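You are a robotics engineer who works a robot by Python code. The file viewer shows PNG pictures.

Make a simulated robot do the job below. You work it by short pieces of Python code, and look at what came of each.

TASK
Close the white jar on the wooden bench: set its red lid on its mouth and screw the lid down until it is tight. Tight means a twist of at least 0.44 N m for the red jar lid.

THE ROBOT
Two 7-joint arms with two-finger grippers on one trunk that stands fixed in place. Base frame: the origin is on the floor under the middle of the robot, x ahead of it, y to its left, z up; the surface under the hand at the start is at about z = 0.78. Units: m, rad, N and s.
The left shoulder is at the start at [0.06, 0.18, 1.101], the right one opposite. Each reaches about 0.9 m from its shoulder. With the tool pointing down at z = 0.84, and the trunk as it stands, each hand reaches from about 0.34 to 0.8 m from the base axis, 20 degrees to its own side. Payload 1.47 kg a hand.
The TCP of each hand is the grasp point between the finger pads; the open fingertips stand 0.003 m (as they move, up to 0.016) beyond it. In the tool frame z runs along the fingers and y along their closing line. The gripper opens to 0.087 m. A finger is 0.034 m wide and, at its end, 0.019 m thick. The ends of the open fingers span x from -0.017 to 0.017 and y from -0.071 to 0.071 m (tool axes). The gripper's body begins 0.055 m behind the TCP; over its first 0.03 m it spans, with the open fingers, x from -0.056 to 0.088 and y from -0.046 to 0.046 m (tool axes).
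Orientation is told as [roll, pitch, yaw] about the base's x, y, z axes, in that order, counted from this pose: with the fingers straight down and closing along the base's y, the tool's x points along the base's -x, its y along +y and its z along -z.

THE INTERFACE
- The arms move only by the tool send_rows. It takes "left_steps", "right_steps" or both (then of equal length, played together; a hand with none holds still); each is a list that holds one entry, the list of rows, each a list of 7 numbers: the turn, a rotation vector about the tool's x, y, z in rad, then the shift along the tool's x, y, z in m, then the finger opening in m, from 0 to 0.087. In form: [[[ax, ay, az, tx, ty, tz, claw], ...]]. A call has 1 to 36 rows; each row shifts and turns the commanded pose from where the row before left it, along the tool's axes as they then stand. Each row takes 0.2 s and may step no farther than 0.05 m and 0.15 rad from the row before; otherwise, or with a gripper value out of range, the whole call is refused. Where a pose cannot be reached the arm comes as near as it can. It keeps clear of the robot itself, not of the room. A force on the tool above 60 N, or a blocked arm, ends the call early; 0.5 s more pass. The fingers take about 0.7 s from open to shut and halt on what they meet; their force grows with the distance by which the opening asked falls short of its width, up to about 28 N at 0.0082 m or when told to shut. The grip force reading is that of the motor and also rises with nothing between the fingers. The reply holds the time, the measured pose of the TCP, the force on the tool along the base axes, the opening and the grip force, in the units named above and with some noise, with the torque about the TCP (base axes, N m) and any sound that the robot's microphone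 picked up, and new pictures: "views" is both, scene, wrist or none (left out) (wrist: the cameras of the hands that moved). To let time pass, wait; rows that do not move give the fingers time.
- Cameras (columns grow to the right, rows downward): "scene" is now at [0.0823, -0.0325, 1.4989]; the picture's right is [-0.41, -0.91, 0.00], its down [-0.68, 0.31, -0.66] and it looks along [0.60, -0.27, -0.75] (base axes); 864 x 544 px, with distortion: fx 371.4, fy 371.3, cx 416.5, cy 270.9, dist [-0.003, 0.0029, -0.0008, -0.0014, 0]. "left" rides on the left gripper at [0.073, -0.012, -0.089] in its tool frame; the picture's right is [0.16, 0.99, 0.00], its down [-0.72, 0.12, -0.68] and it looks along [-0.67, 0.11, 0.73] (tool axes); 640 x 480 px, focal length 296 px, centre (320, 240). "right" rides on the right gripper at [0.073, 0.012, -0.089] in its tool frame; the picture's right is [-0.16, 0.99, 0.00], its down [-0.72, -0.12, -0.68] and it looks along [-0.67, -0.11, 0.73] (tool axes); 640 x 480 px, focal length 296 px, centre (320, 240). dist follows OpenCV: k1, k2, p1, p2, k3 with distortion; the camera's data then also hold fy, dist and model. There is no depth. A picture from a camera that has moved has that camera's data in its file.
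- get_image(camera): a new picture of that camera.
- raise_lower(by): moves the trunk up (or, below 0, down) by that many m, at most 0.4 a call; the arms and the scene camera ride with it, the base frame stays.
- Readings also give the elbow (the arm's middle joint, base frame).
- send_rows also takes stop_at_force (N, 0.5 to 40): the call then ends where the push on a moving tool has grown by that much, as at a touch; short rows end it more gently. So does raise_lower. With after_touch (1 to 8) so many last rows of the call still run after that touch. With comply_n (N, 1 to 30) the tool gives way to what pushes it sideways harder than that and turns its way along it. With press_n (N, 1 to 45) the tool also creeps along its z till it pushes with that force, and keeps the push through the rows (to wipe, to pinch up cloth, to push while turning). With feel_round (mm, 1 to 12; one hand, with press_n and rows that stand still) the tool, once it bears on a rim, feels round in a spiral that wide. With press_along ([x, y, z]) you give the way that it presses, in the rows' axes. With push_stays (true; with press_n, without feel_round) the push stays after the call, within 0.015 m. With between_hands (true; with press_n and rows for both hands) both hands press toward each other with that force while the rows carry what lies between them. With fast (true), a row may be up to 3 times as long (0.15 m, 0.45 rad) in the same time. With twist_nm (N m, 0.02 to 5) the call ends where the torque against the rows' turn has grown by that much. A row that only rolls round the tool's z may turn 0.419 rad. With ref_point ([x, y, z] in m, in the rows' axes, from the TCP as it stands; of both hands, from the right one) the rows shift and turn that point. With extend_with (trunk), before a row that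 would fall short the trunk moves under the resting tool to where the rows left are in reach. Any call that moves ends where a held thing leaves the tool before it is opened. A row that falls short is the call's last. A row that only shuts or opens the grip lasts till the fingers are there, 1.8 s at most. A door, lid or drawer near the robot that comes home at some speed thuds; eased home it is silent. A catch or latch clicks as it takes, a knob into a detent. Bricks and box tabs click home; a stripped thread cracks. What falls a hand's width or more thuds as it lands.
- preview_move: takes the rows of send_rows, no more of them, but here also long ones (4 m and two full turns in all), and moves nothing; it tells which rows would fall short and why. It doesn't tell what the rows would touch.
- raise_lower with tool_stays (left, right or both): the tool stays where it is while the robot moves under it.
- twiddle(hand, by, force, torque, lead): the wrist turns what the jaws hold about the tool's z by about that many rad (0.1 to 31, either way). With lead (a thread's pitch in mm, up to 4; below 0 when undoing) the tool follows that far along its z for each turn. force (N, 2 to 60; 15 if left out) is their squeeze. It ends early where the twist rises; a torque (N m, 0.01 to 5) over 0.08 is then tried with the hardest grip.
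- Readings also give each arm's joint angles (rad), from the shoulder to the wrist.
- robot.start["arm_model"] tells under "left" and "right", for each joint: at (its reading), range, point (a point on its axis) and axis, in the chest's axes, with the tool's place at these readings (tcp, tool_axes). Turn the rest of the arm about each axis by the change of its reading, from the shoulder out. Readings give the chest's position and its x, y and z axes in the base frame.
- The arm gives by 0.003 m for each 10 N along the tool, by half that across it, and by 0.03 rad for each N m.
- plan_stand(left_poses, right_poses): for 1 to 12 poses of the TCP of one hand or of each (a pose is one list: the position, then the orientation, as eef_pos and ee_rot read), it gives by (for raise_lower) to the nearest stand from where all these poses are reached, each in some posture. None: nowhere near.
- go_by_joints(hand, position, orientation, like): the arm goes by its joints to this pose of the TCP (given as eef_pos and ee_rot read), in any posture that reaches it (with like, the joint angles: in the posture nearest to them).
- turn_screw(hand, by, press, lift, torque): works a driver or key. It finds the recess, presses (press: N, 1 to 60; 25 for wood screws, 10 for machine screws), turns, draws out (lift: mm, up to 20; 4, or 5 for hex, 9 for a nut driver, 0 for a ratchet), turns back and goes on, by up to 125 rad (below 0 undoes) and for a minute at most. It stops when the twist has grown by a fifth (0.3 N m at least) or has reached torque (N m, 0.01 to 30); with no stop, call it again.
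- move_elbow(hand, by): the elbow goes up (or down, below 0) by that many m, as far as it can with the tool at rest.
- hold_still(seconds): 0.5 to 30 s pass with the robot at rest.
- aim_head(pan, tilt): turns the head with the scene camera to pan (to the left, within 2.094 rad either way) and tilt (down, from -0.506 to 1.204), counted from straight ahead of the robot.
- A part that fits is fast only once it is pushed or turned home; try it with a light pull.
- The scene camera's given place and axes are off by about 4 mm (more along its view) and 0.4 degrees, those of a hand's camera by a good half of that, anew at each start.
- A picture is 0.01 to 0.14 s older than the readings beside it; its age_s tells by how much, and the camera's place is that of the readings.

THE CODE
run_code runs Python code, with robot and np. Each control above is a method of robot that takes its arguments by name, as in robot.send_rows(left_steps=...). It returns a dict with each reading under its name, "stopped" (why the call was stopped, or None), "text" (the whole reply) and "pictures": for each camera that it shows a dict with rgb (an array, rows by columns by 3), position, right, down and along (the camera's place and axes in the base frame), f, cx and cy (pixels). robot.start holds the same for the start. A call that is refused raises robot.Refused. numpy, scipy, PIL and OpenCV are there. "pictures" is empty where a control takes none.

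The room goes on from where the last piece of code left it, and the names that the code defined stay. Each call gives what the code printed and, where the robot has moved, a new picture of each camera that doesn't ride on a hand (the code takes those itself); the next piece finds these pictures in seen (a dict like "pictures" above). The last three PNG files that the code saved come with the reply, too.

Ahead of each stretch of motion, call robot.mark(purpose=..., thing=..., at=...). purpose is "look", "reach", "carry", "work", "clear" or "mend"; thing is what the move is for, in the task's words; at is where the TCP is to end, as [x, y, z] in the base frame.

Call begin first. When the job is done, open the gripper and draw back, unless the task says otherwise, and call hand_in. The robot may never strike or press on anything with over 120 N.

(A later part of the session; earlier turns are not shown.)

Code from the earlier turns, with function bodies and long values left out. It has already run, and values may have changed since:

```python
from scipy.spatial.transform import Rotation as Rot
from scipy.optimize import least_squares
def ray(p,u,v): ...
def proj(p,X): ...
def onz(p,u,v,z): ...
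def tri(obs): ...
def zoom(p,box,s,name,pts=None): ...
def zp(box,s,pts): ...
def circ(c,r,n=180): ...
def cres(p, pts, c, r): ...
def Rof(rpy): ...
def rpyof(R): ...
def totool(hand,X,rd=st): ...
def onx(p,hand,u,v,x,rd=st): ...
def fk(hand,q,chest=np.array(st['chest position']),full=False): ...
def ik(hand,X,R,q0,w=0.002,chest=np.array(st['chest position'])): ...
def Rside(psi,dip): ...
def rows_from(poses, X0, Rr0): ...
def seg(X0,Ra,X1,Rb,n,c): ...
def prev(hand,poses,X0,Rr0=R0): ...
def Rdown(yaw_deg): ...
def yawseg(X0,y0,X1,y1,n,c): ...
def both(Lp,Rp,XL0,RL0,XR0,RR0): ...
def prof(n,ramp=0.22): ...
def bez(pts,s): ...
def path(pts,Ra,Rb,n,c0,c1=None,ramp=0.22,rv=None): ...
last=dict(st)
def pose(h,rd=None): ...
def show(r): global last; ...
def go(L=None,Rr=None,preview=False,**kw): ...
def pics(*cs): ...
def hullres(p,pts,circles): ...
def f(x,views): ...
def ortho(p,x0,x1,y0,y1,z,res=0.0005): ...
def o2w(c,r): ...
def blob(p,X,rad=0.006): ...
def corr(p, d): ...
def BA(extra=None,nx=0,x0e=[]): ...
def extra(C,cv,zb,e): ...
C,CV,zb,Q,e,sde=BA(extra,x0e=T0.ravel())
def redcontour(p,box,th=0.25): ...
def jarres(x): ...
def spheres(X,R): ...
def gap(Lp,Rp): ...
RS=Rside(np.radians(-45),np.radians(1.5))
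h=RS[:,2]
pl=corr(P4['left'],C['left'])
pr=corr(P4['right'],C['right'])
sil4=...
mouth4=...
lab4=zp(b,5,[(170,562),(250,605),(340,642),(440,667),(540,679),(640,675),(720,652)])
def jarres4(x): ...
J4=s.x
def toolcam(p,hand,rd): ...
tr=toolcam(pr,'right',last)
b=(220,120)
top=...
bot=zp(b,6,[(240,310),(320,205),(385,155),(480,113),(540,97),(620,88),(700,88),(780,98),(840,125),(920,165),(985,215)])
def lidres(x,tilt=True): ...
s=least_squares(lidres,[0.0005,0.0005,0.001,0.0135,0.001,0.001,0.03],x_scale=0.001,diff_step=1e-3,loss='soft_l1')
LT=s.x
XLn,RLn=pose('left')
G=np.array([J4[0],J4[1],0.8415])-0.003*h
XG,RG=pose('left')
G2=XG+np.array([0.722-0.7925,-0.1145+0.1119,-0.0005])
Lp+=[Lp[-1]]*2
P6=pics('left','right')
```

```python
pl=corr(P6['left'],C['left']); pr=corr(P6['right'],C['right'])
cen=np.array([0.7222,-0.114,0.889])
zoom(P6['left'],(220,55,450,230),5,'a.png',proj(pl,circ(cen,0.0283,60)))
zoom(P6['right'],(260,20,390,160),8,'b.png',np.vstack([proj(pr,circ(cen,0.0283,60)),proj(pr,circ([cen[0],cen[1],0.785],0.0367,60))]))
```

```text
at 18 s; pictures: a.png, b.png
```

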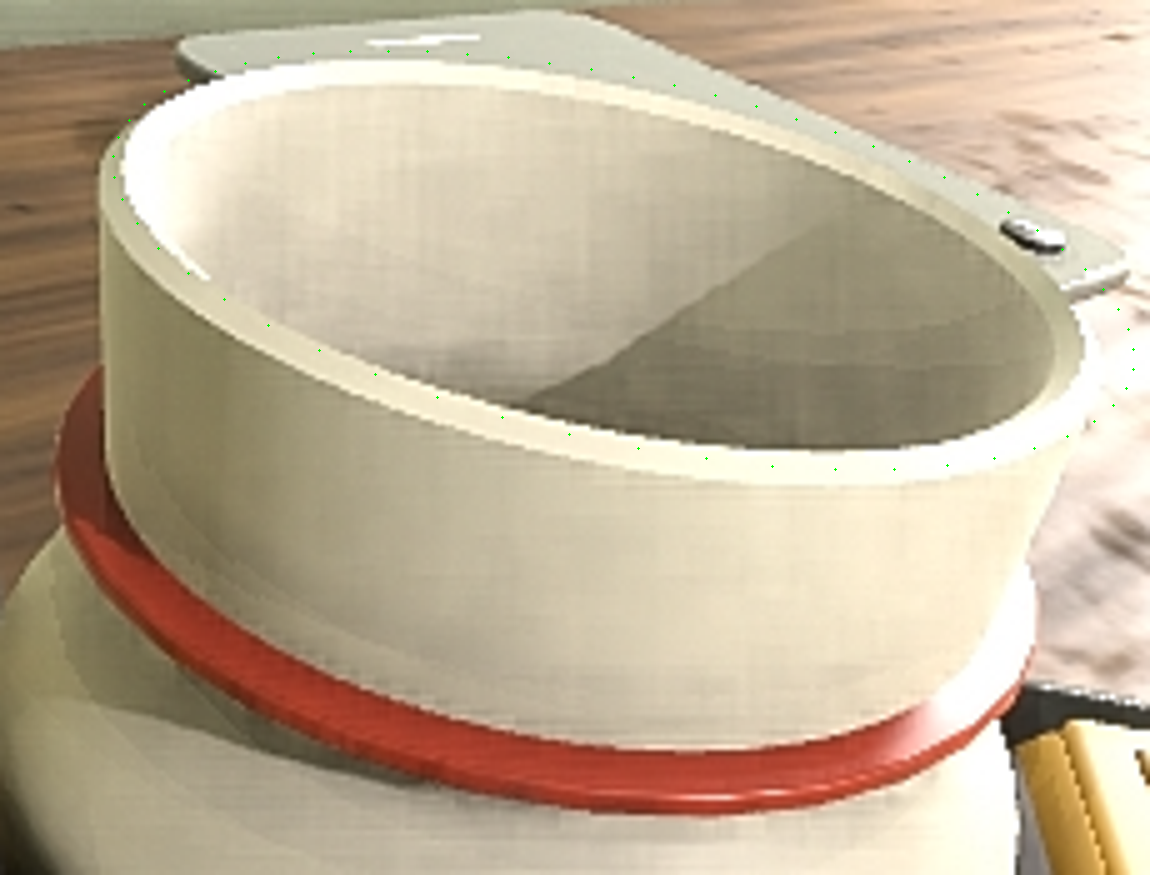

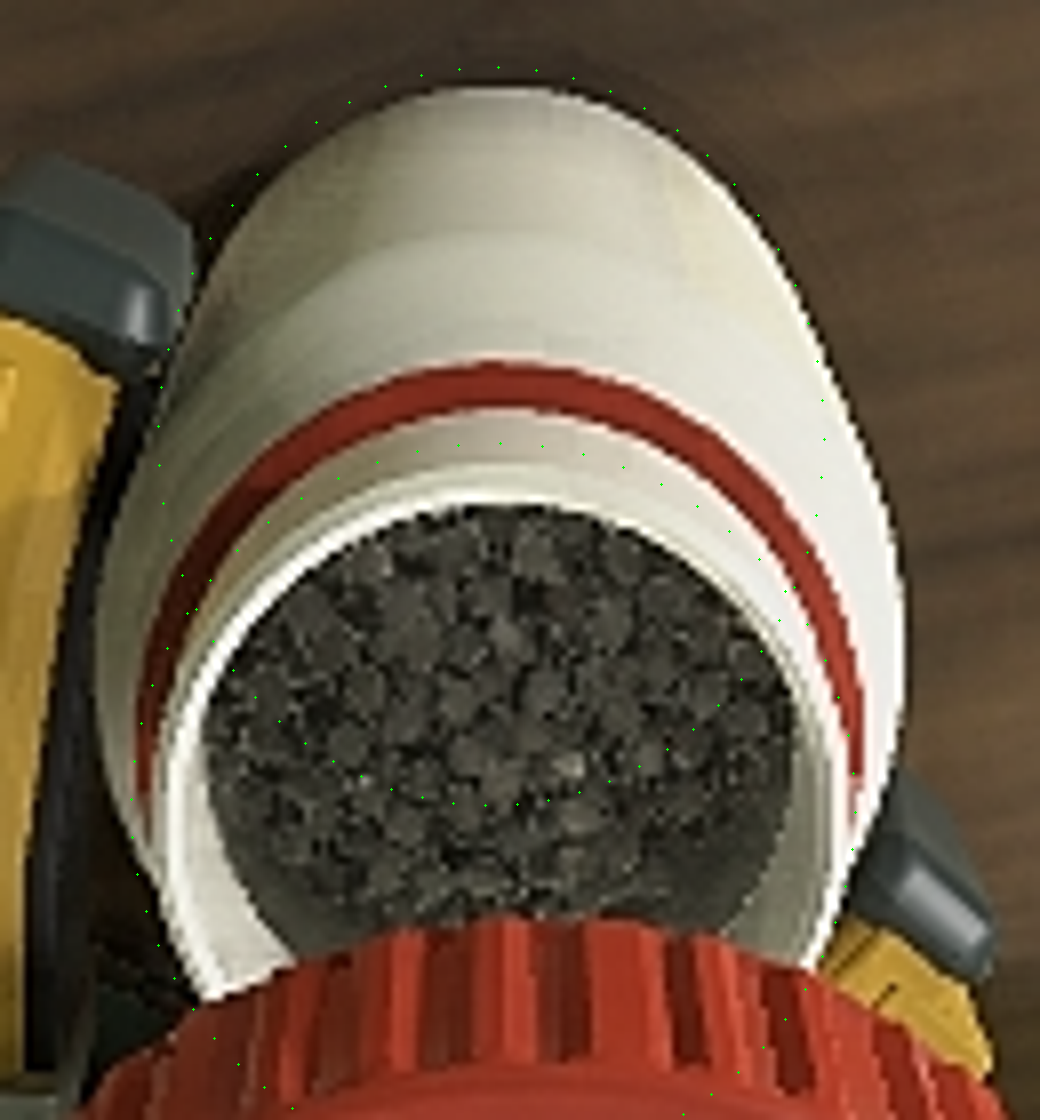

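```python
mL=zp((220,55),5,[(100,185),(115,135),(170,95),(260,68),(380,57),(500,62),(640,80),(780,118),(900,170),(1000,232),(1070,300),(1098,370),(1075,430),(990,470),(870,486),(740,482),(600,461),(460,427),(330,381),(220,325),(140,262)])
nbL=zp((220,55),5,[(108,480),(150,555),(230,622),(340,680),(470,722),(600,745),(720,750),(830,738),(920,705)])
mR=zp((260,20),8,[(200,995),(165,900),(158,800),(180,690),(235,600),(320,520),(420,472),(510,462),(610,478),(700,525),(780,610),(830,710),(848,810),(835,915),(812,965)])
nbR=zp((260,20),8,[(200,610),(260,520),(330,455),(410,418),(500,407),(590,418),(680,460),(760,535),(820,640)])
def local(p,c,tx,ty):
    Rl=Rot.from_rotvec([tx,ty,0]).as_matrix(); q=dict(p); q['position']=(p['position']-c)@Rl
    for k in('right','down','along'): q[k]=p[k]@Rl
    return q
def mres(x,views,tilt=0.03):
    out=[]
    for p,m,nb in views:
        q=local(p,x[:3]*1e-3,x[3]*1e-3,x[4]*1e-3)
        out+=[cres(q,m,np.zeros(3),x[5]*1e-3),cres(q,nb,np.array([0,0,-x[6]*1e-3]),x[5]*1e-3)]
    return np.r_[np.concatenate(out),x[3:5]*1e-3/tilt]
x0=[722,-114,889,1,1,28,14]
for nm,views in [('L',[(pl,mL,nbL)]),('R',[(pr,mR,nbR)]),('LR',[(pl,mL,nbL),(pr,mR,nbR)])]:
    s=least_squares(lambda x:np.r_[mres(x,views),(x[5]-28)/0.3,(x[6]-14)/1],x0,loss='soft_l1',diff_step=None);print(nm,np.round(s.x,1),np.std(s.fun))
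M=s.x
X,R=pose('right'); print('lid',X+R@LT[:3], R[:,2])
```

```text
L [ 722.8 -113.1  888.3   -6.6  -11.    28.    15. ] 0.6118929072543691
R [ 719.9 -114.3  883.7   -2.9  -13.4   28.    14.5] 0.394468209229836
LR [ 722.3 -113.1  888.4  -11.   -13.3   27.7   15. ] 1.5894076740740415
lid [ 0.7204724  -0.11576677  0.98495615] [-0.0021084  -0.00292482 -0.9999935 ]
at 18 s; pictures: none, as the robot has not moved
```

```python
X,R=pose('right'); XLn,RLn=pose('left')
T=np.array([0.7233,-0.1136,0.911])
Rp=path([X,T],R,Rdown(178),7,0.04,ramp=0.45); Rp+=[Rp[-1]]*2
Lp=path([XLn,XLn+[0,0,-0.001]],RLn,RLn,4,0.05); Lp+=[Lp[-1]]*5
robot.mark(purpose='carry',thing='red lid',at=T.tolist())
r=go(Lp,Rp)
P7=pics('left','right')
zoom(P7['left'],(200,0,480,230),4,'a.png')
```

```text
time: 19.4
left_eef_pos: [0.7205, -0.112, 0.8413]
left_ee_rot: [0.084, 1.543, 2.442]
left_force: [-0.6, -0.7, 3.0]
left_mean force: [0.29, 0.32, 2.55]
left_ft_torque: [0.01, 0.0, -0.01]
left_width: 0.068
left_grasp_force: 26.6
left_joint angles: [0.255, 1.564, 0.571, 1.299, 2.11, 0.674, -0.333]
left_elbow: [0.4169, 0.2367, 1.0519]
right_eef_pos: [0.7229, -0.1128, 0.908]
right_ee_rot: [-0.003, 0.002, 3.103]
right_force: [0.2, -1.3, 0.0]
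right_mean force: [0.1, 0.09, 0.27]
right_ft_torque: [0.0, -0.01, 0.0]
right_width: 0.0565
right_grasp_force: 29.0
right_joint angles: [0.08, 1.222, 0.438, 0.871, -0.808, 1.244, -2.684]
right_elbow: [0.4124, -0.2217, 1.1833]
left joints allow a turn about the tool's z of: [3.491, -4.363]
right joints allow a turn about the tool's z of: [6.109, -0.349]
chest position: [0.0292, -0.0011, 1.0998]
at 19 s; pictures: scene, left.png, right.png, a.png
```

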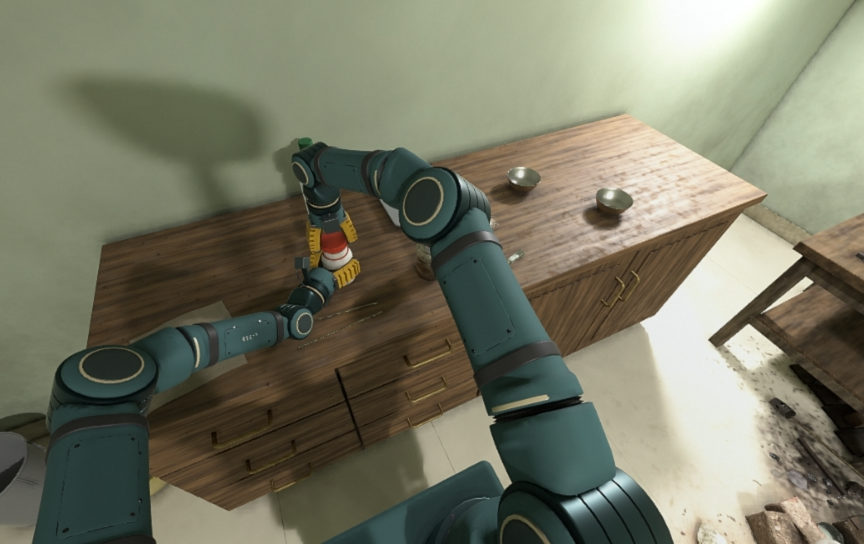

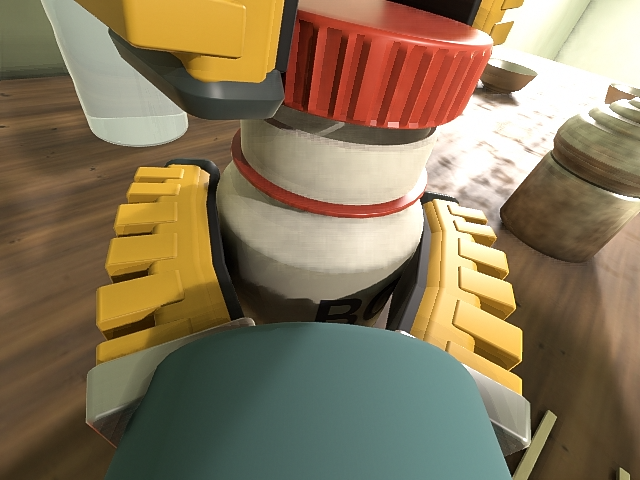

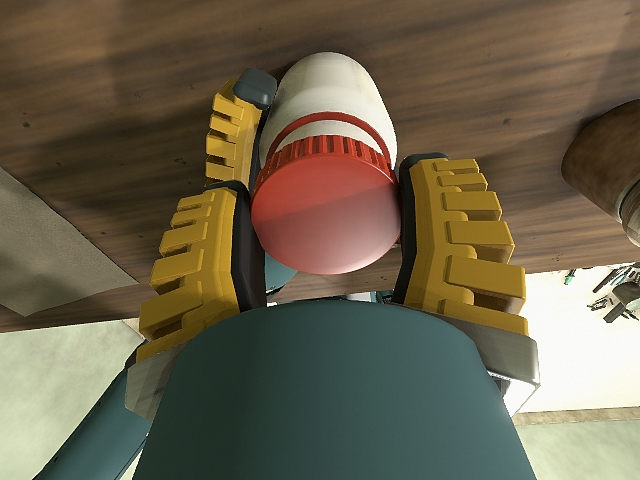

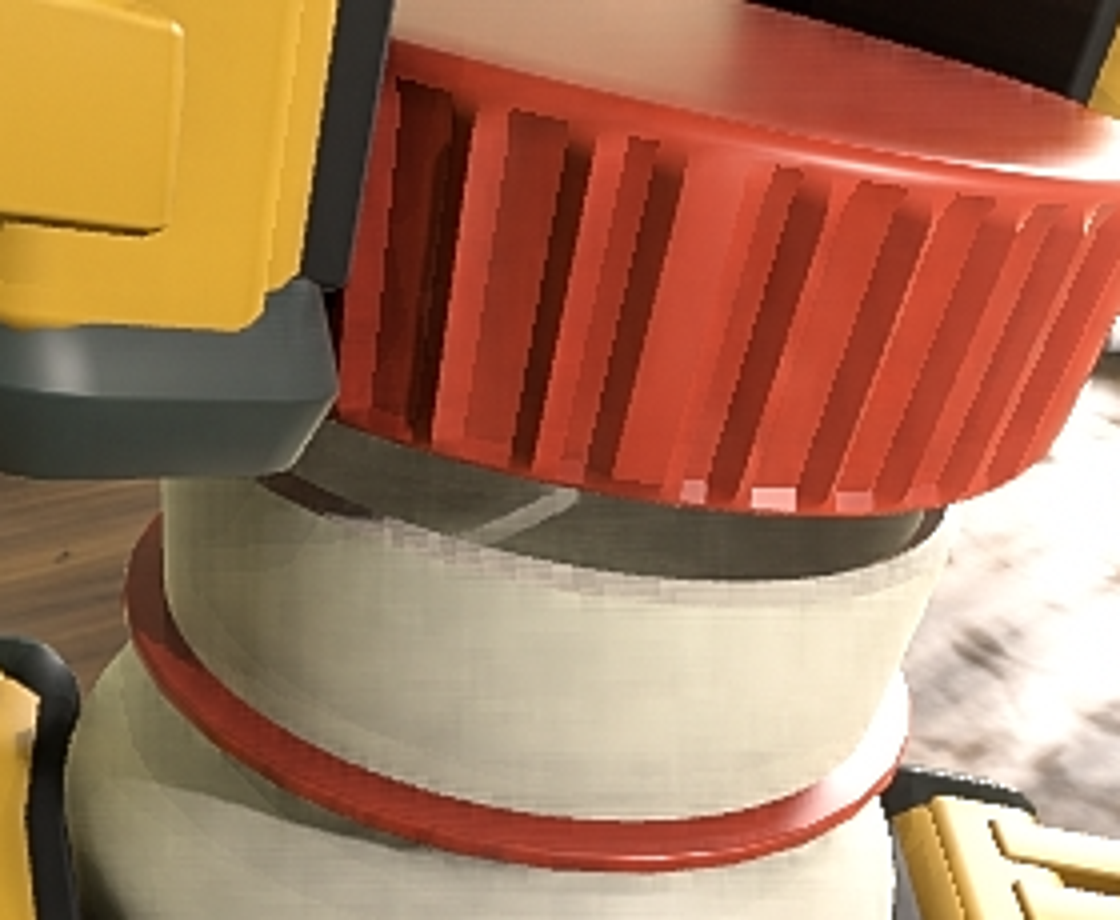

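```python
pl=corr(P7['left'],C['left']); pr=corr(P7['right'],C['right'])
X,R=pose('right'); lc=X+R@LT[:3]; print(lc)
zoom(P7['left'],(220,0,520,230),4,'a.png',np.vstack([proj(pl,circ(lc,0.030,120)),proj(pl,circ(lc-[0,0,0.015],0.0303,120)),proj(pl,circ([0.7228,-0.1131,0.8883],0.028,60))]))
zoom(P7['right'],(240,40,420,200),6,'b.png',np.vstack([proj(pr,circ([0.7222,-0.1134,0.8883-0.015],0.028,80)),proj(pr,circ([0.7222,-0.1134,0.785],0.0365,80))]))
```

```text
[ 0.72157319 -0.11356091  0.90744608]
at 19 s; pictures: a.png, b.png
```

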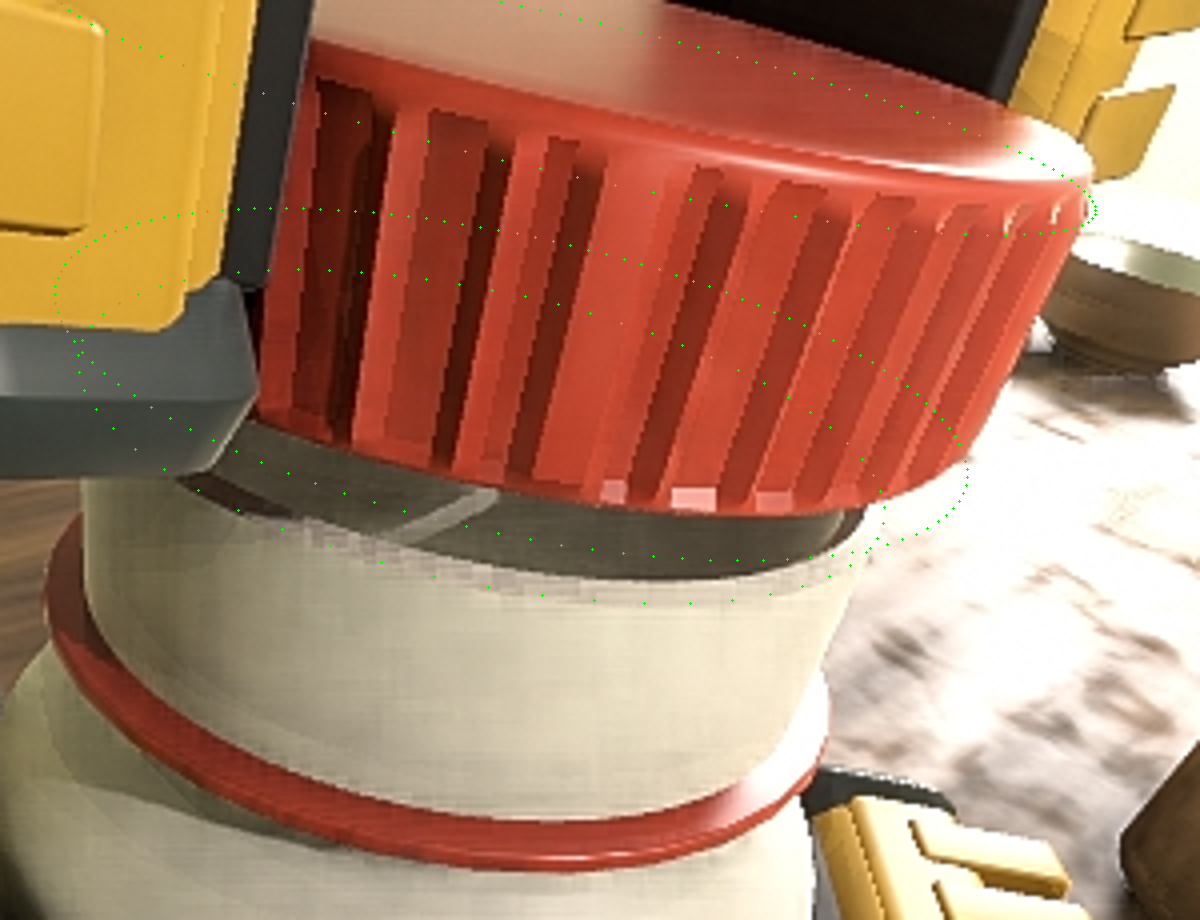

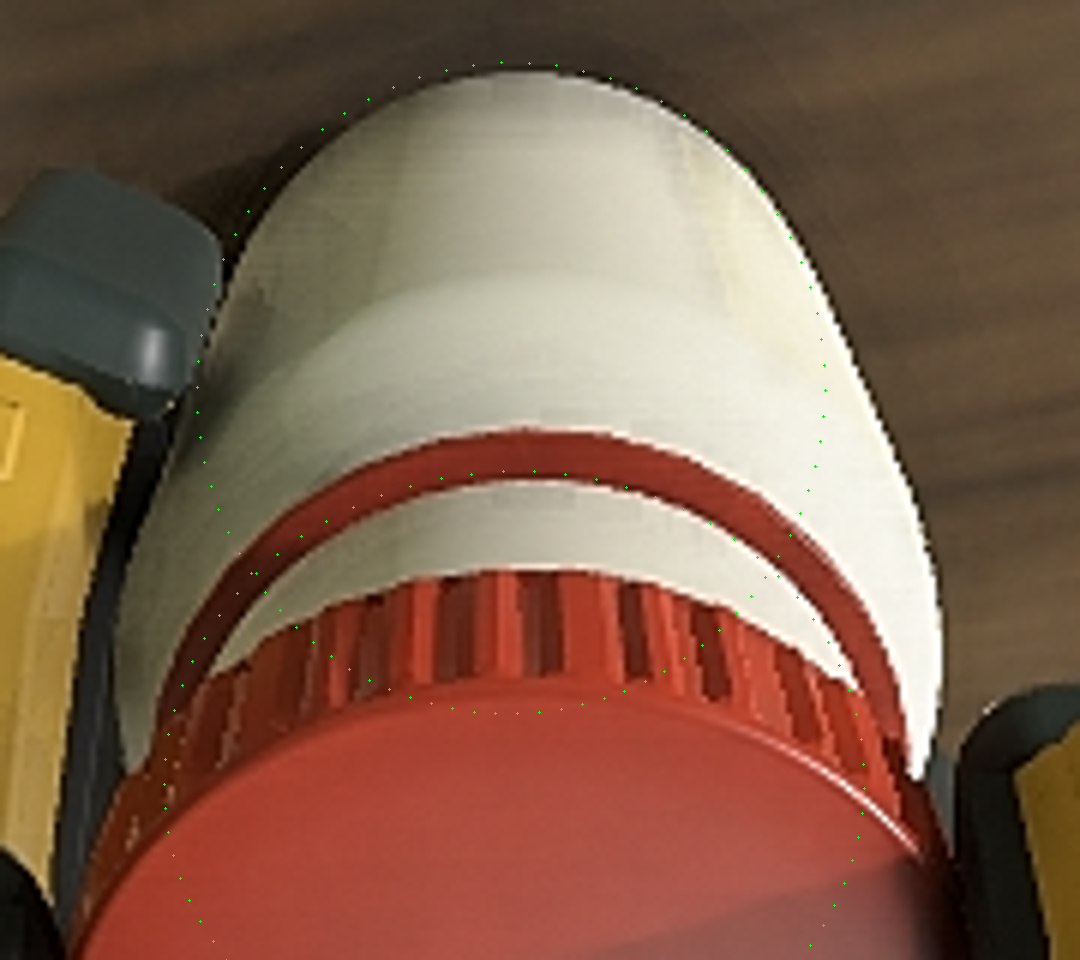

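```python
b=(220,0)
ltL=zp(b,4,[(320,42),(450,74),(600,110),(750,142),(900,168),(1020,182),(1085,175),(1075,135),(1000,100),(850,52),(700,10)])
lbL=zp(b,4,[(255,420),(350,450),(480,484),(600,505),(720,516),(830,513),(900,498),(945,472)])
lsL=zp(b,4,[(1088,205),(1040,305),(1000,385),(968,445)])
nbR7=zp((240,40),6,[(215,665),(260,598),(330,540),(420,497),(530,479),(630,490),(720,528),(790,585),(845,660)])
roR7=zp((240,40),6,[(160,720),(200,612),(270,525),(360,465),(450,437),(540,428),(640,440),(730,478),(810,545),(875,640),(903,735)])
roL=zp(b,4,[(45,590),(60,660),(120,735),(220,800),(340,845),(480,868),(600,870),(710,848),(790,808),(826,750)])
def shift(p,d):
    q=dict(p); q['position']=p['position']+d; return q
def jres(x):
    x=x*1e-3
    m=x[0:3]; mt=x[3:5]; rn=x[5]; hn=x[6]; l=x[7:10]; lt=x[10:12]; rl=x[12]; hl=x[13]; d=x[14:17]; rr=x[17]
    qL=local(pl,m,*mt); qR=local(shift(pr,d),m,*mt); kL=local(pl,l,*lt); kR=local(shift(pr,d),l,*lt)
    ring=[(np.array([0,0,-hn]),rr),(np.array([0,0,-hn-0.0012]),rr)]
    return np.r_[cres(qL,mL,np.zeros(3),rn),cres(qL,nbL,np.array([0,0,-hn]),rn),hullres(qL,roL,ring),
        cres(qR,nbR7,np.array([0,0,-hn]),rn),hullres(qR,roR7,ring),
        cres(kL,ltL,np.zeros(3),rl-0.0007)*.5,cres(kL,lbL,np.array([0,0,-hl]),rl),hullres(kL,lsL,[(np.array([0,0,-0.001]),rl),(np.array([0,0,-hl]),rl)]),
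        cres(kR,top,np.array([0,0,-0.0005]),rl-0.0003),cres(kR,bot,np.array([0,0,-hl]),rl),
        d/0.002,(rl-0.0303)/0.0003,mt/0.02,lt/0.02]
x0=np.array([722.8,-113.1,888.3,-5,-5,28,15,722,-113.5,909,1,1,30.3,14.5,.1,.1,2,31])
s=least_squares(jres,x0,loss='soft_l1');print(np.round(s.x,1),np.std(s.fun))
cov=np.linalg.inv(s.jac.T@s.jac)*0.5
Dm=np.zeros((3,18));Dm[:,0:3]=np.eye(3);Dm[:,7:10]=-np.eye(3)
print('mouth-lid',Dm@s.x,np.sqrt(np.diag(Dm@cov@Dm.T)))
FIT=s.x
```

```text
[ 7.217e+02 -1.117e+02  8.889e+02 -8.200e+00 -1.030e+01  2.730e+01
  1.490e+01  7.218e+02 -1.112e+02  9.100e+02  7.000e+00 -9.500e+00
  3.040e+01  1.460e+01 -5.000e-01  2.800e+00  1.000e-01  3.040e+01] 0.6381262252052636
mouth-lid [ -0.10206771  -0.54548499 -21.07908351] [0.08831713 0.18605148 0.17114994]
at 19 s; pictures: none, as the robot has not moved
```

```python
X,R=pose('right')
dz=np.cumsum([2,2.5,2.5,2,2,1.5,1.5,1.5,1.5,1.5,1.5])*1e-3
Rt=Rdown(np.degrees(last['right_ee_rot'][2]))
Rp=[(X+np.array([0,-0.0005,0])*min(1,(i+1)/2)-[0,0,d],Rt,0.04) for i,d in enumerate(dz)]
robot.mark(purpose='carry',thing='red lid',at=[0.7229,-0.1133,0.893])
r=go(None,Rp,stop_at_force=4)
P8=pics('left','right')
```

```text
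time: 22.1
left_eef_pos: [0.7204, -0.1121, 0.8413]
left_ee_rot: [0.094, 1.541, 2.449]
left_force: [0.5, -0.7, 1.6]
left_ft_torque: [0.04, -0.01, 0.0]
left_width: 0.068
left_grasp_force: 26.2
left_joint angles: [0.255, 1.564, 0.571, 1.3, 2.112, 0.672, -0.335]
left_elbow: [0.4167, 0.2376, 1.0495]
right_eef_pos: [0.7229, -0.1134, 0.8947]
right_ee_rot: [-0.003, 0.002, 3.101]
right_force: [0.6, 0.1, -0.2]
right_ft_torque: [-0.06, -0.04, 0.0]
right_width: 0.0565
right_grasp_force: 28.2
right_joint angles: [0.086, 1.239, 0.429, 0.874, -0.813, 1.222, -2.681]
right_elbow: [0.4147, -0.2214, 1.1767]
right joints allow a turn about the tool's z of: [6.283, -0.349]
chest position: [0.0293, -0.0011, 1.0998]
stopped in row 11 (right hand): the force on the tool changed by as much as was asked; the commanded pose now lies on the row's line, as far along as the tool got
at 22 s; pictures: scene, left.png, right.png
```

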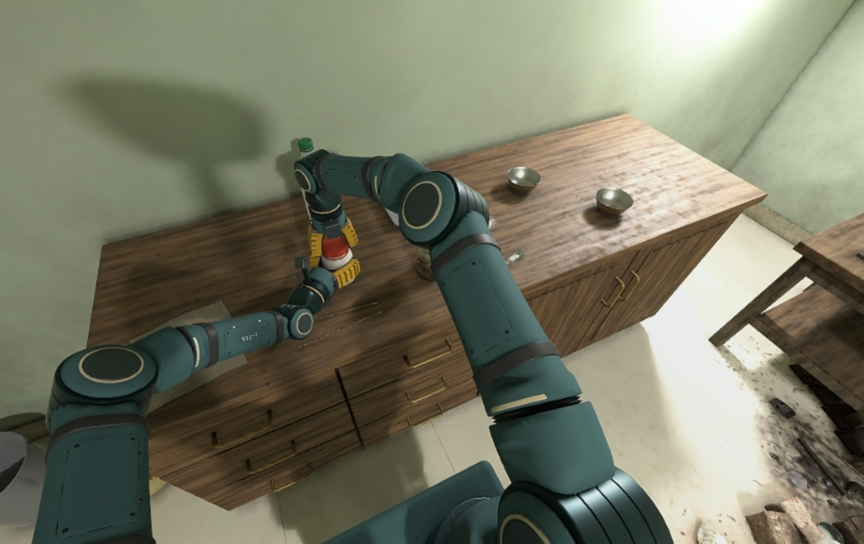

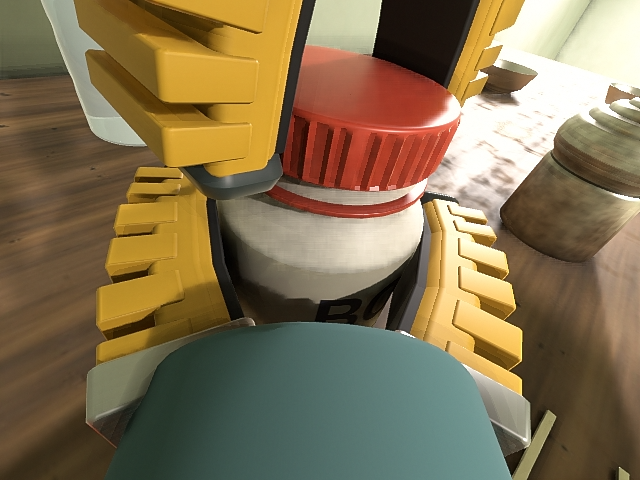

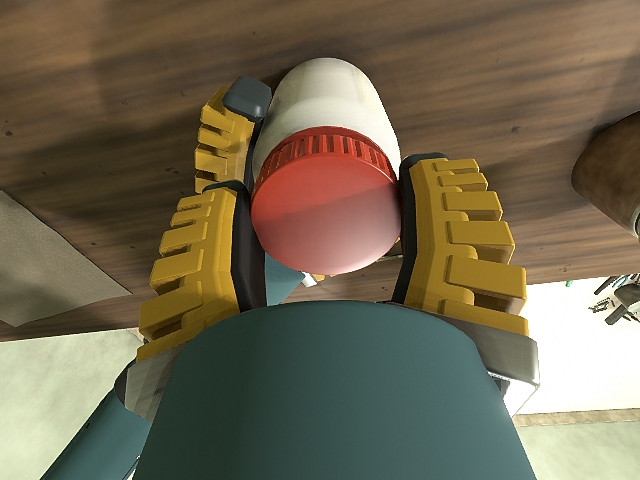

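```python
for uv in [(526,268),(514,245),(500,210),(529,320)]: print(np.round(onx(corr(P8['right'],C['right']),'right',*uv,0.017,last),4))
d=np.diff(np.r_[0,prof(26,0.2)])*5.5; print(d.max())
rows=[[0,0,float(a),0,0,0,0.04] for a in d]
print(robot.preview_move(right_steps=[rows])['text'])
robot.mark(purpose='work',thing='red lid',at=[0.7229,-0.1134,0.891])
r=robot.send_rows(right_steps=[rows],press_n=6,twist_nm=0.3); show(r)
P9=pics('left','right')
```

```text
[ 0.017   0.0495 -0.0448]
[ 0.017   0.0502 -0.0373]
[ 0.017   0.0527 -0.0236]
[ 0.017   0.0439 -0.0578]
0.24724873815700754
every row is in reach
time: 26.9
left_eef_pos: [0.7199, -0.1108, 0.8409]
left_ee_rot: [0.046, 1.544, 2.402]
left_force: [-4.3, 3.7, 0.3]
left_ft_torque: [-0.05, -0.18, 0.24]
left_width: 0.0614
left_grasp_force: 28.9
left_joint angles: [0.258, 1.562, 0.571, 1.306, 2.107, 0.677, -0.333]
left_elbow: [0.4162, 0.2392, 1.0509]
right_eef_pos: [0.725, -0.1162, 0.8925]
right_ee_rot: [0.007, -0.008, -1.366]
right_force: [5.7, -3.1, 0.4]
right_ft_torque: [-0.05, -0.04, -0.25]
right_width: 0.0561
right_grasp_force: 28.2
right_joint angles: [-0.225, 1.234, -0.356, 0.871, -0.024, 1.086, 1.475]
right_elbow: [0.4078, -0.1466, 1.2041]
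right joints allow a turn about the tool's z of: [1.745, -4.887]
chest position: [0.0292, -0.0011, 1.0998]
stopped in row 22 (right hand): the torque grew by the amount asked; the commanded pose is now the measured one
at 27 s; pictures: scene, left.png, right.png
```

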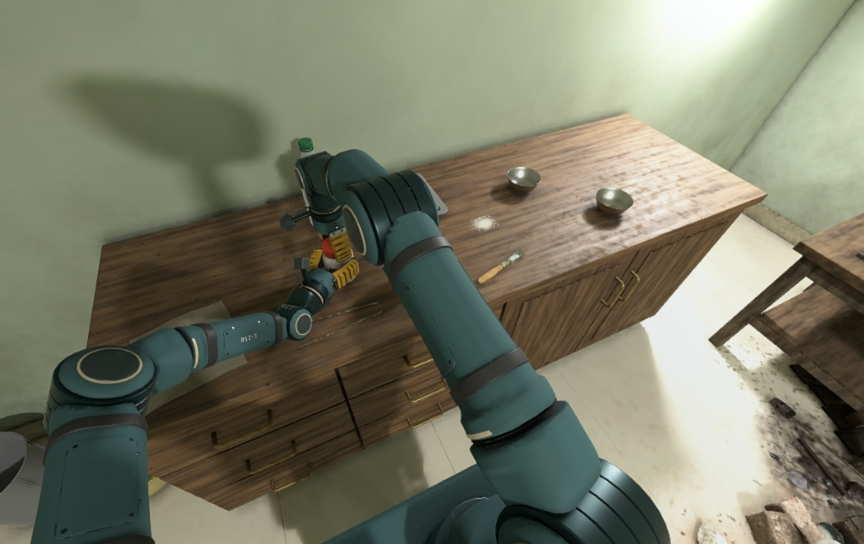

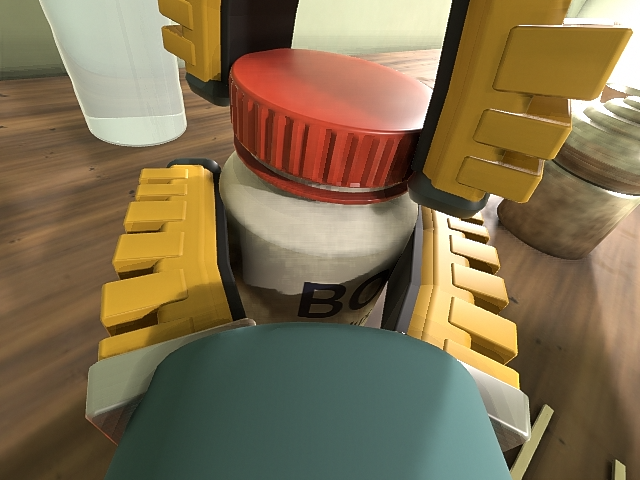

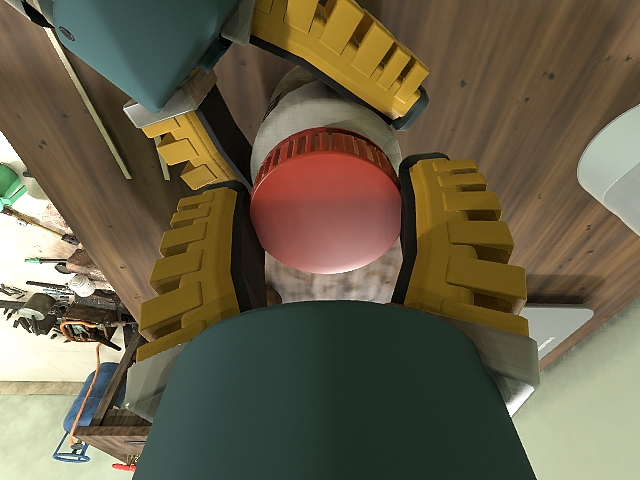

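```python
zoom(P9['left'],(200,30,460,330),4,'a.png'); zoom(P8['left'],(200,30,470,330),4,'b.png'); zoom(P9['right'],(200,40,450,290),4,'c.png')
print(P9['left']['rd'])
```

```text
{'stopped': None, 'text': 'taken', 'taken': ''}
at 27 s; pictures: a.png, b.png, c.png
```

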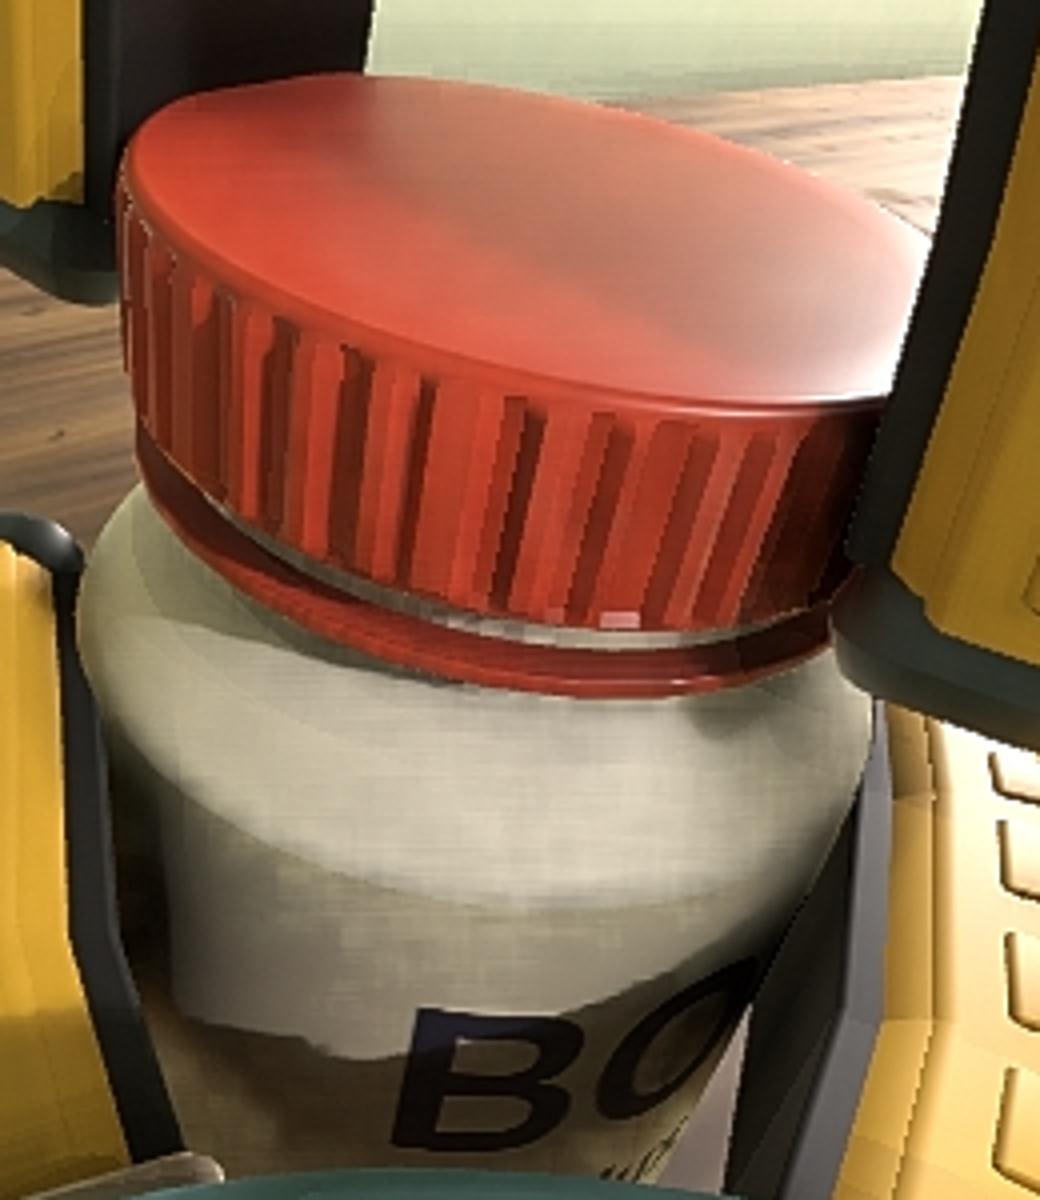

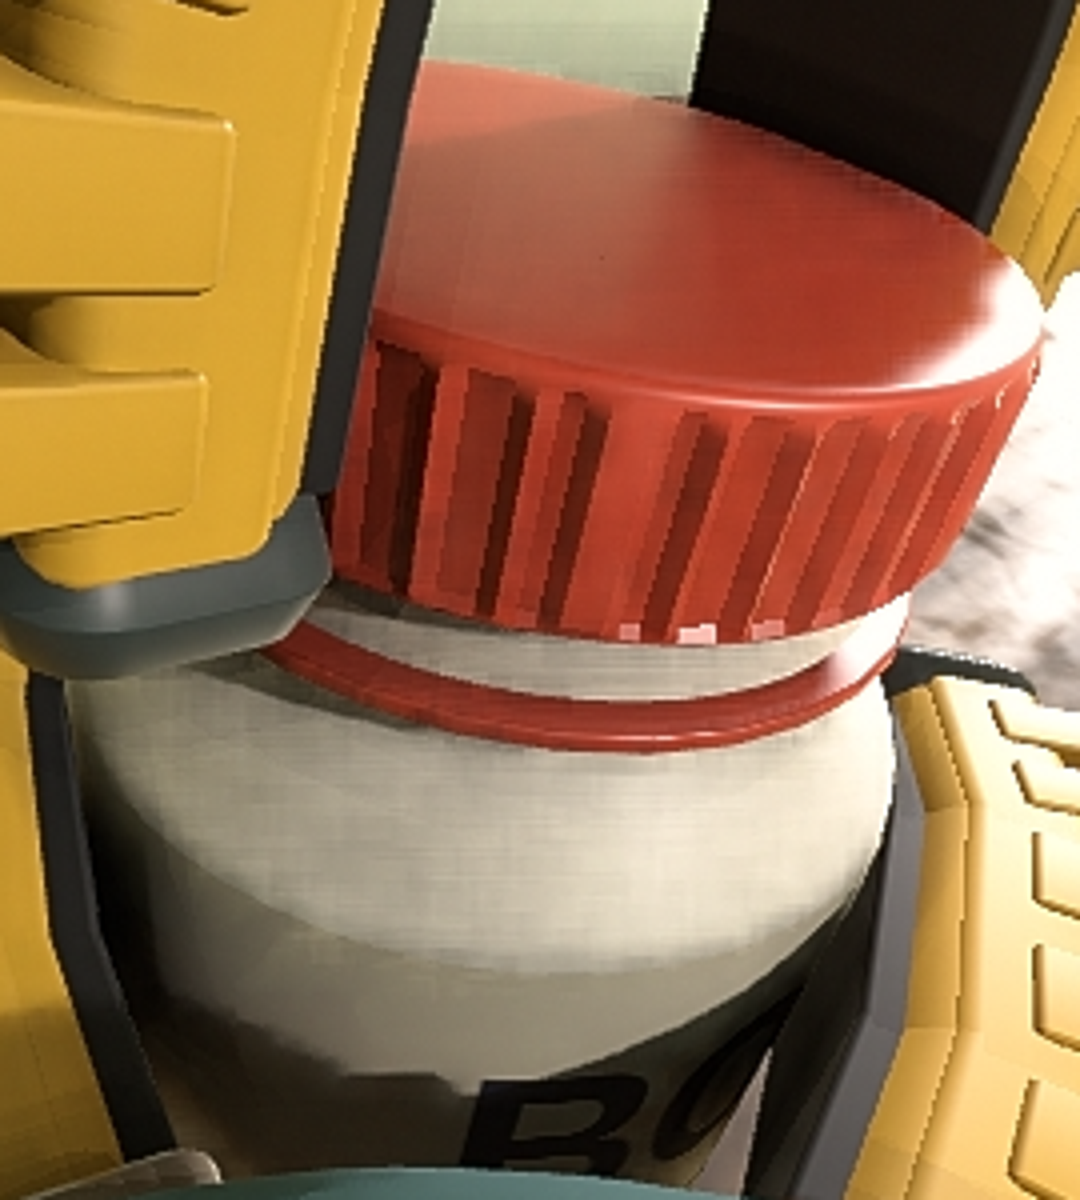

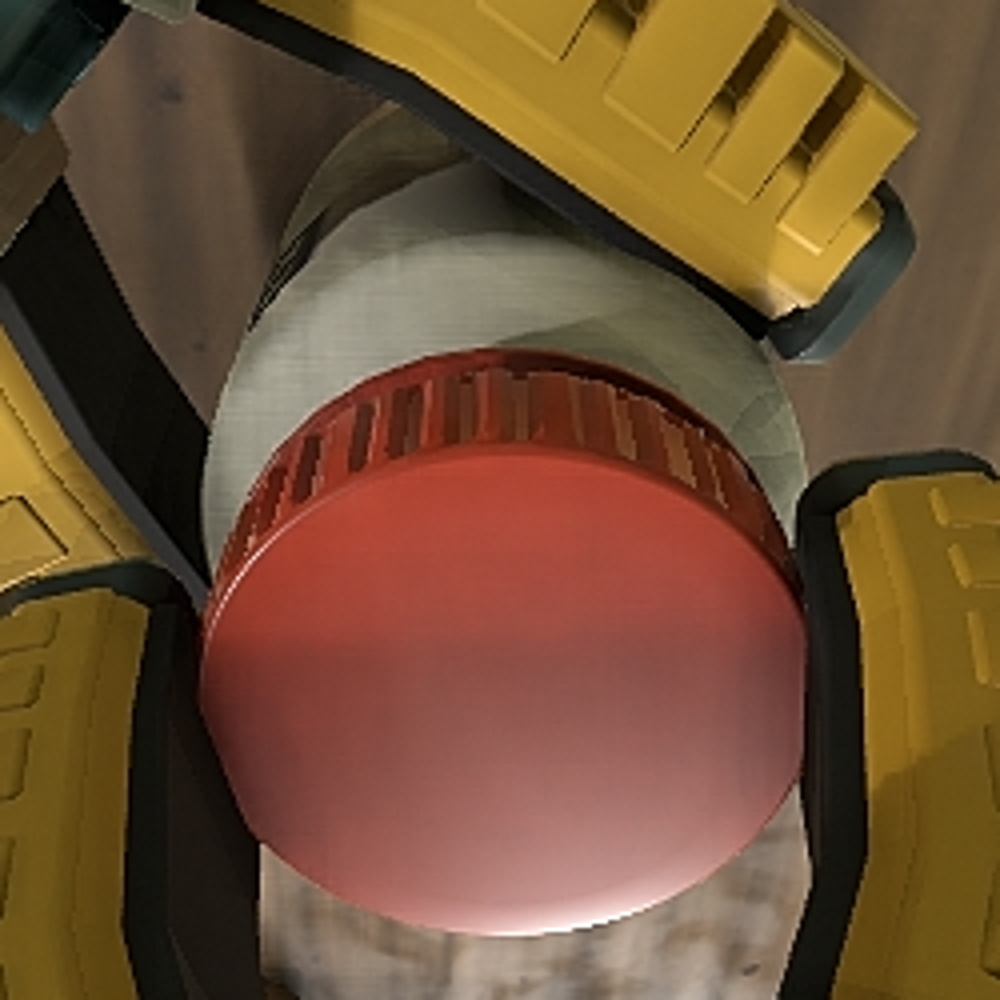

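```python
b=(200,30)
def fitstate(p,lt_,lb_,ls_,ro_,lab_,sh_,x0):
    def g(x):
        x=x*1e-3
        m=x[0:3]; mt=x[3:5]; l=x[5:8]; lt=x[8:10]; 
        q=local(p,m,*mt); k=local(p,l,*lt); rl=0.0304; hl=0.0146
        ring=[(np.zeros(3),0.0304),(np.array([0,0,-0.0012]),0.0304)]
        out=[hullres(q,ro_,ring),cres(q,lab_,np.array([0,0,-x[10]]),0.0367)*.6,hullres(q,sh_,[(np.array([0,0,-x[10]+0.002]),0.0365),(np.array([0,0,-0.08]),0.0367)])*.6,
          cres(k,lt_,np.zeros(3),rl-0.0007)*.5,cres(k,lb_,np.array([0,0,-hl]),rl),hullres(k,ls_,[(np.array([0,0,-0.001]),rl),(np.array([0,0,-hl]),rl)]),mt/0.03,lt/0.03,[(x[10]-0.0165)/0.001],(l-m-Rot.from_rotvec([*mt,0]).apply([0,0,l[2]-m[2]]))[:2]/0.0005]
        return np.concatenate(out)
    s=least_squares(g,x0,loss='soft_l1'); x=s.x
    print('ring',np.round(x[:3],1),'tilt',np.round(x[3:5],1),'lid',np.round(x[5:8],1),'tilt',np.round(x[8:10],1),'top above ring',round(x[7]-x[2],2),round(x[10],1),np.std(s.fun)); return x
x0=np.array([722,-112,874,1,1,722,-112,895,1,1,16.5])
S9=fitstate(corr(P9['left'],C['left']),
 zp(b,4,[(125,165),(170,103),(260,80),(370,73),(500,83),(640,110),(780,160),(900,220),(870,402),(760,409),(640,398),(500,370),(360,325),(240,268),(160,215)]),
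 zp(b,4,[(150,440),(200,490),(280,542),(380,585),(480,615),(600,630),(700,632),(780,619),(825,600)]),
 zp(b,4,[(117,210),(122,300),(128,370)]),
 zp(b,4,[(140,475),(180,535),(250,595),(350,648),(470,684),(580,698),(690,696),(770,680),(820,655)]),
 zp(b,4,[(110,715),(180,790),(280,850),(400,893),(520,910),(640,903)]),
 zp(b,4,[(78,620),(88,690),(866,760),(835,850),(790,925),(715,1070)]),x0)
S8=fitstate(corr(P8['left'],C['left']),
 zp(b,4,[(430,60),(560,75),(700,107),(840,158),(960,215),(1030,280),(1040,335),(980,382),(880,402),(760,402),(620,383),(480,348),(380,315)]),
 zp(b,4,[(335,578),(420,607),(520,630),(620,642),(720,645),(820,632),(890,603)]),
 zp(b,4,[(1036,370),(990,465),(945,555)]),
 zp(b,4,[(265,655),(330,692),(420,725),(520,745),(620,752),(720,745),(810,720),(875,680),(905,635)]),
 zp(b,4,[(110,780),(190,855),(290,915),(410,957),(540,973),(660,965)]),
 zp(b,4,[(893,770),(880,840),(830,930),(735,1105)]),x0)
print(totool('left',S9[:3]*1e-3,last))
```

```text
ring [ 725.6 -114.4  873.9] tilt [-28.1 -18.5] lid [ 725.4 -113.5  892.5] tilt [ -5.7 -15.6] top above ring 18.69 15.4 0.5124000467082545
ring [ 722.4 -113.3  872.9] tilt [-14.2 -14.2] lid [ 722.  -113.   894.5] tilt [-8.1 -3.3] top above ring 21.56 15.6 0.5832629892249389
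[ 0.03311995 -0.00145803  0.00574212]
at 27 s; pictures: none, as the robot has not moved
```

```python
rows=[[0,0,0.015,0,0,0,0.04] for _ in range(14)]
robot.mark(purpose='work',thing='red lid',at=[0.725,-0.1162,0.8925])
r=robot.send_rows(right_steps=[rows],twist_nm=0.8); show(r)
P10=pics('left','right')
```

```text
time: 31.0
left_eef_pos: [0.7183, -0.1116, 0.8409]
left_ee_rot: [0.23, 1.542, 2.565]
left_force: [-5.0, 4.4, 1.1]
left_ft_torque: [-0.14, -0.01, -0.54]
left_width: 0.0613
left_grasp_force: 29.1
left_joint angles: [0.262, 1.559, 0.569, 1.302, 2.061, 0.665, -0.29]
left_elbow: [0.4179, 0.241, 1.0509]
right_eef_pos: [0.7238, -0.1176, 0.8913]
right_ee_rot: [0.003, -0.009, -1.551]
right_force: [5.6, -5.5, 0.0]
right_ft_torque: [-0.04, -0.14, 0.58]
right_width: 0.0561
right_grasp_force: 27.8
right_joint angles: [-0.237, 1.241, -0.391, 0.867, 0.012, 1.093, 1.642]
right_elbow: [0.4104, -0.1421, 1.2058]
right joints allow a turn about the tool's z of: [1.571, -5.061]
chest position: [0.0295, -0.001, 1.0998]
at 31 s; pictures: scene, left.png, right.png
```

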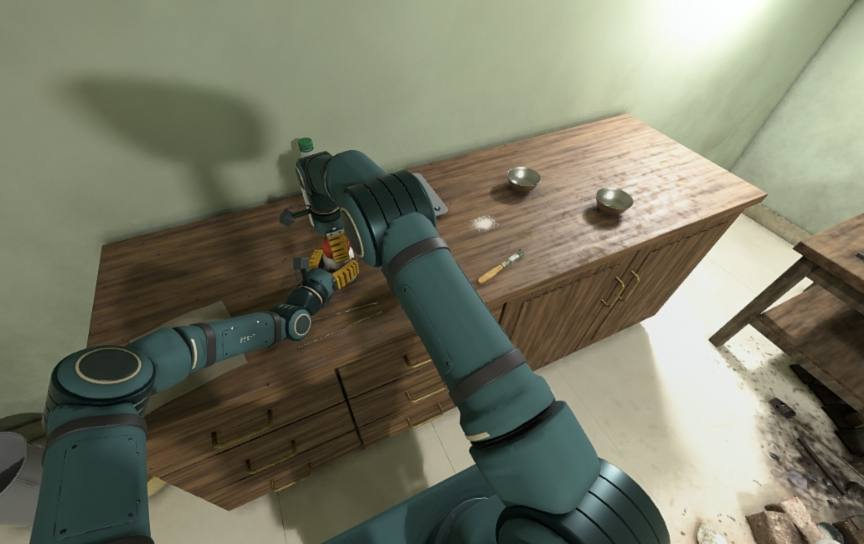

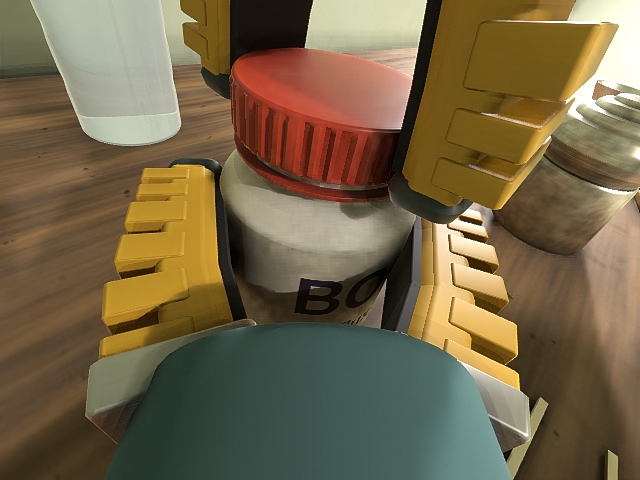

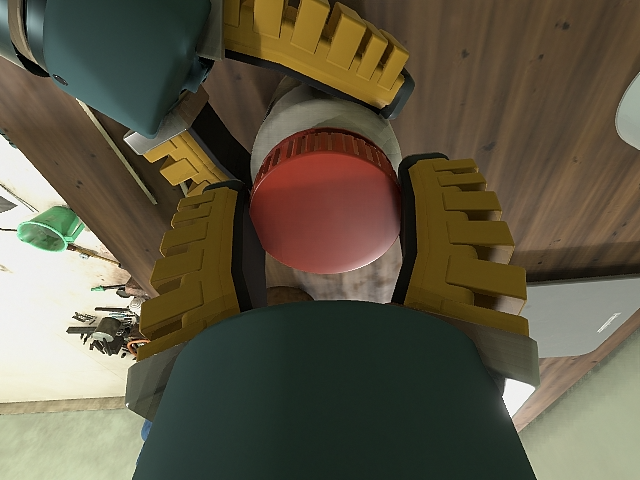

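```python
rows=[[0,0,0.008,0,0,0,0.04] for _ in range(3)]+[[0,0,0,0,0,0,0.04]]*2
robot.mark(purpose='work',thing='red lid',at=[0.7238,-0.1176,0.8913])
r=robot.send_rows(right_steps=[rows]); show(r)
P11=pics('left','right')
zoom(P11['left'],(200,30,460,330),4,'left.png')
```

```text
time: 32.1
left_eef_pos: [0.7183, -0.1117, 0.8408]
left_ee_rot: [0.204, 1.54, 2.539]
left_force: [-5.5, 4.0, 1.1]
left_mean force: [-4.23, 4.65, 0.49]
left_ft_torque: [-0.11, 0.05, -0.63]
left_width: 0.0613
left_grasp_force: 28.6
left_joint angles: [0.26, 1.559, 0.569, 1.3, 2.061, 0.663, -0.288]
left_elbow: [0.4169, 0.2387, 1.05]
right_eef_pos: [0.7239, -0.1179, 0.8912]
right_ee_rot: [0.002, -0.009, -1.566]
right_force: [4.2, -5.1, 0.4]
right_mean force: [4.04, -3.8, 0.99]
right_ft_torque: [-0.02, -0.14, 0.65]
right_width: 0.0561
right_grasp_force: 28.4
right_joint angles: [-0.237, 1.243, -0.394, 0.862, 0.017, 1.096, 1.656]
right_elbow: [0.4103, -0.1438, 1.2051]
right joints allow a turn about the tool's z of: [1.571, -5.061]
chest position: [0.0292, -0.001, 1.0998]
at 32 s; pictures: scene, right.png, left.png
```

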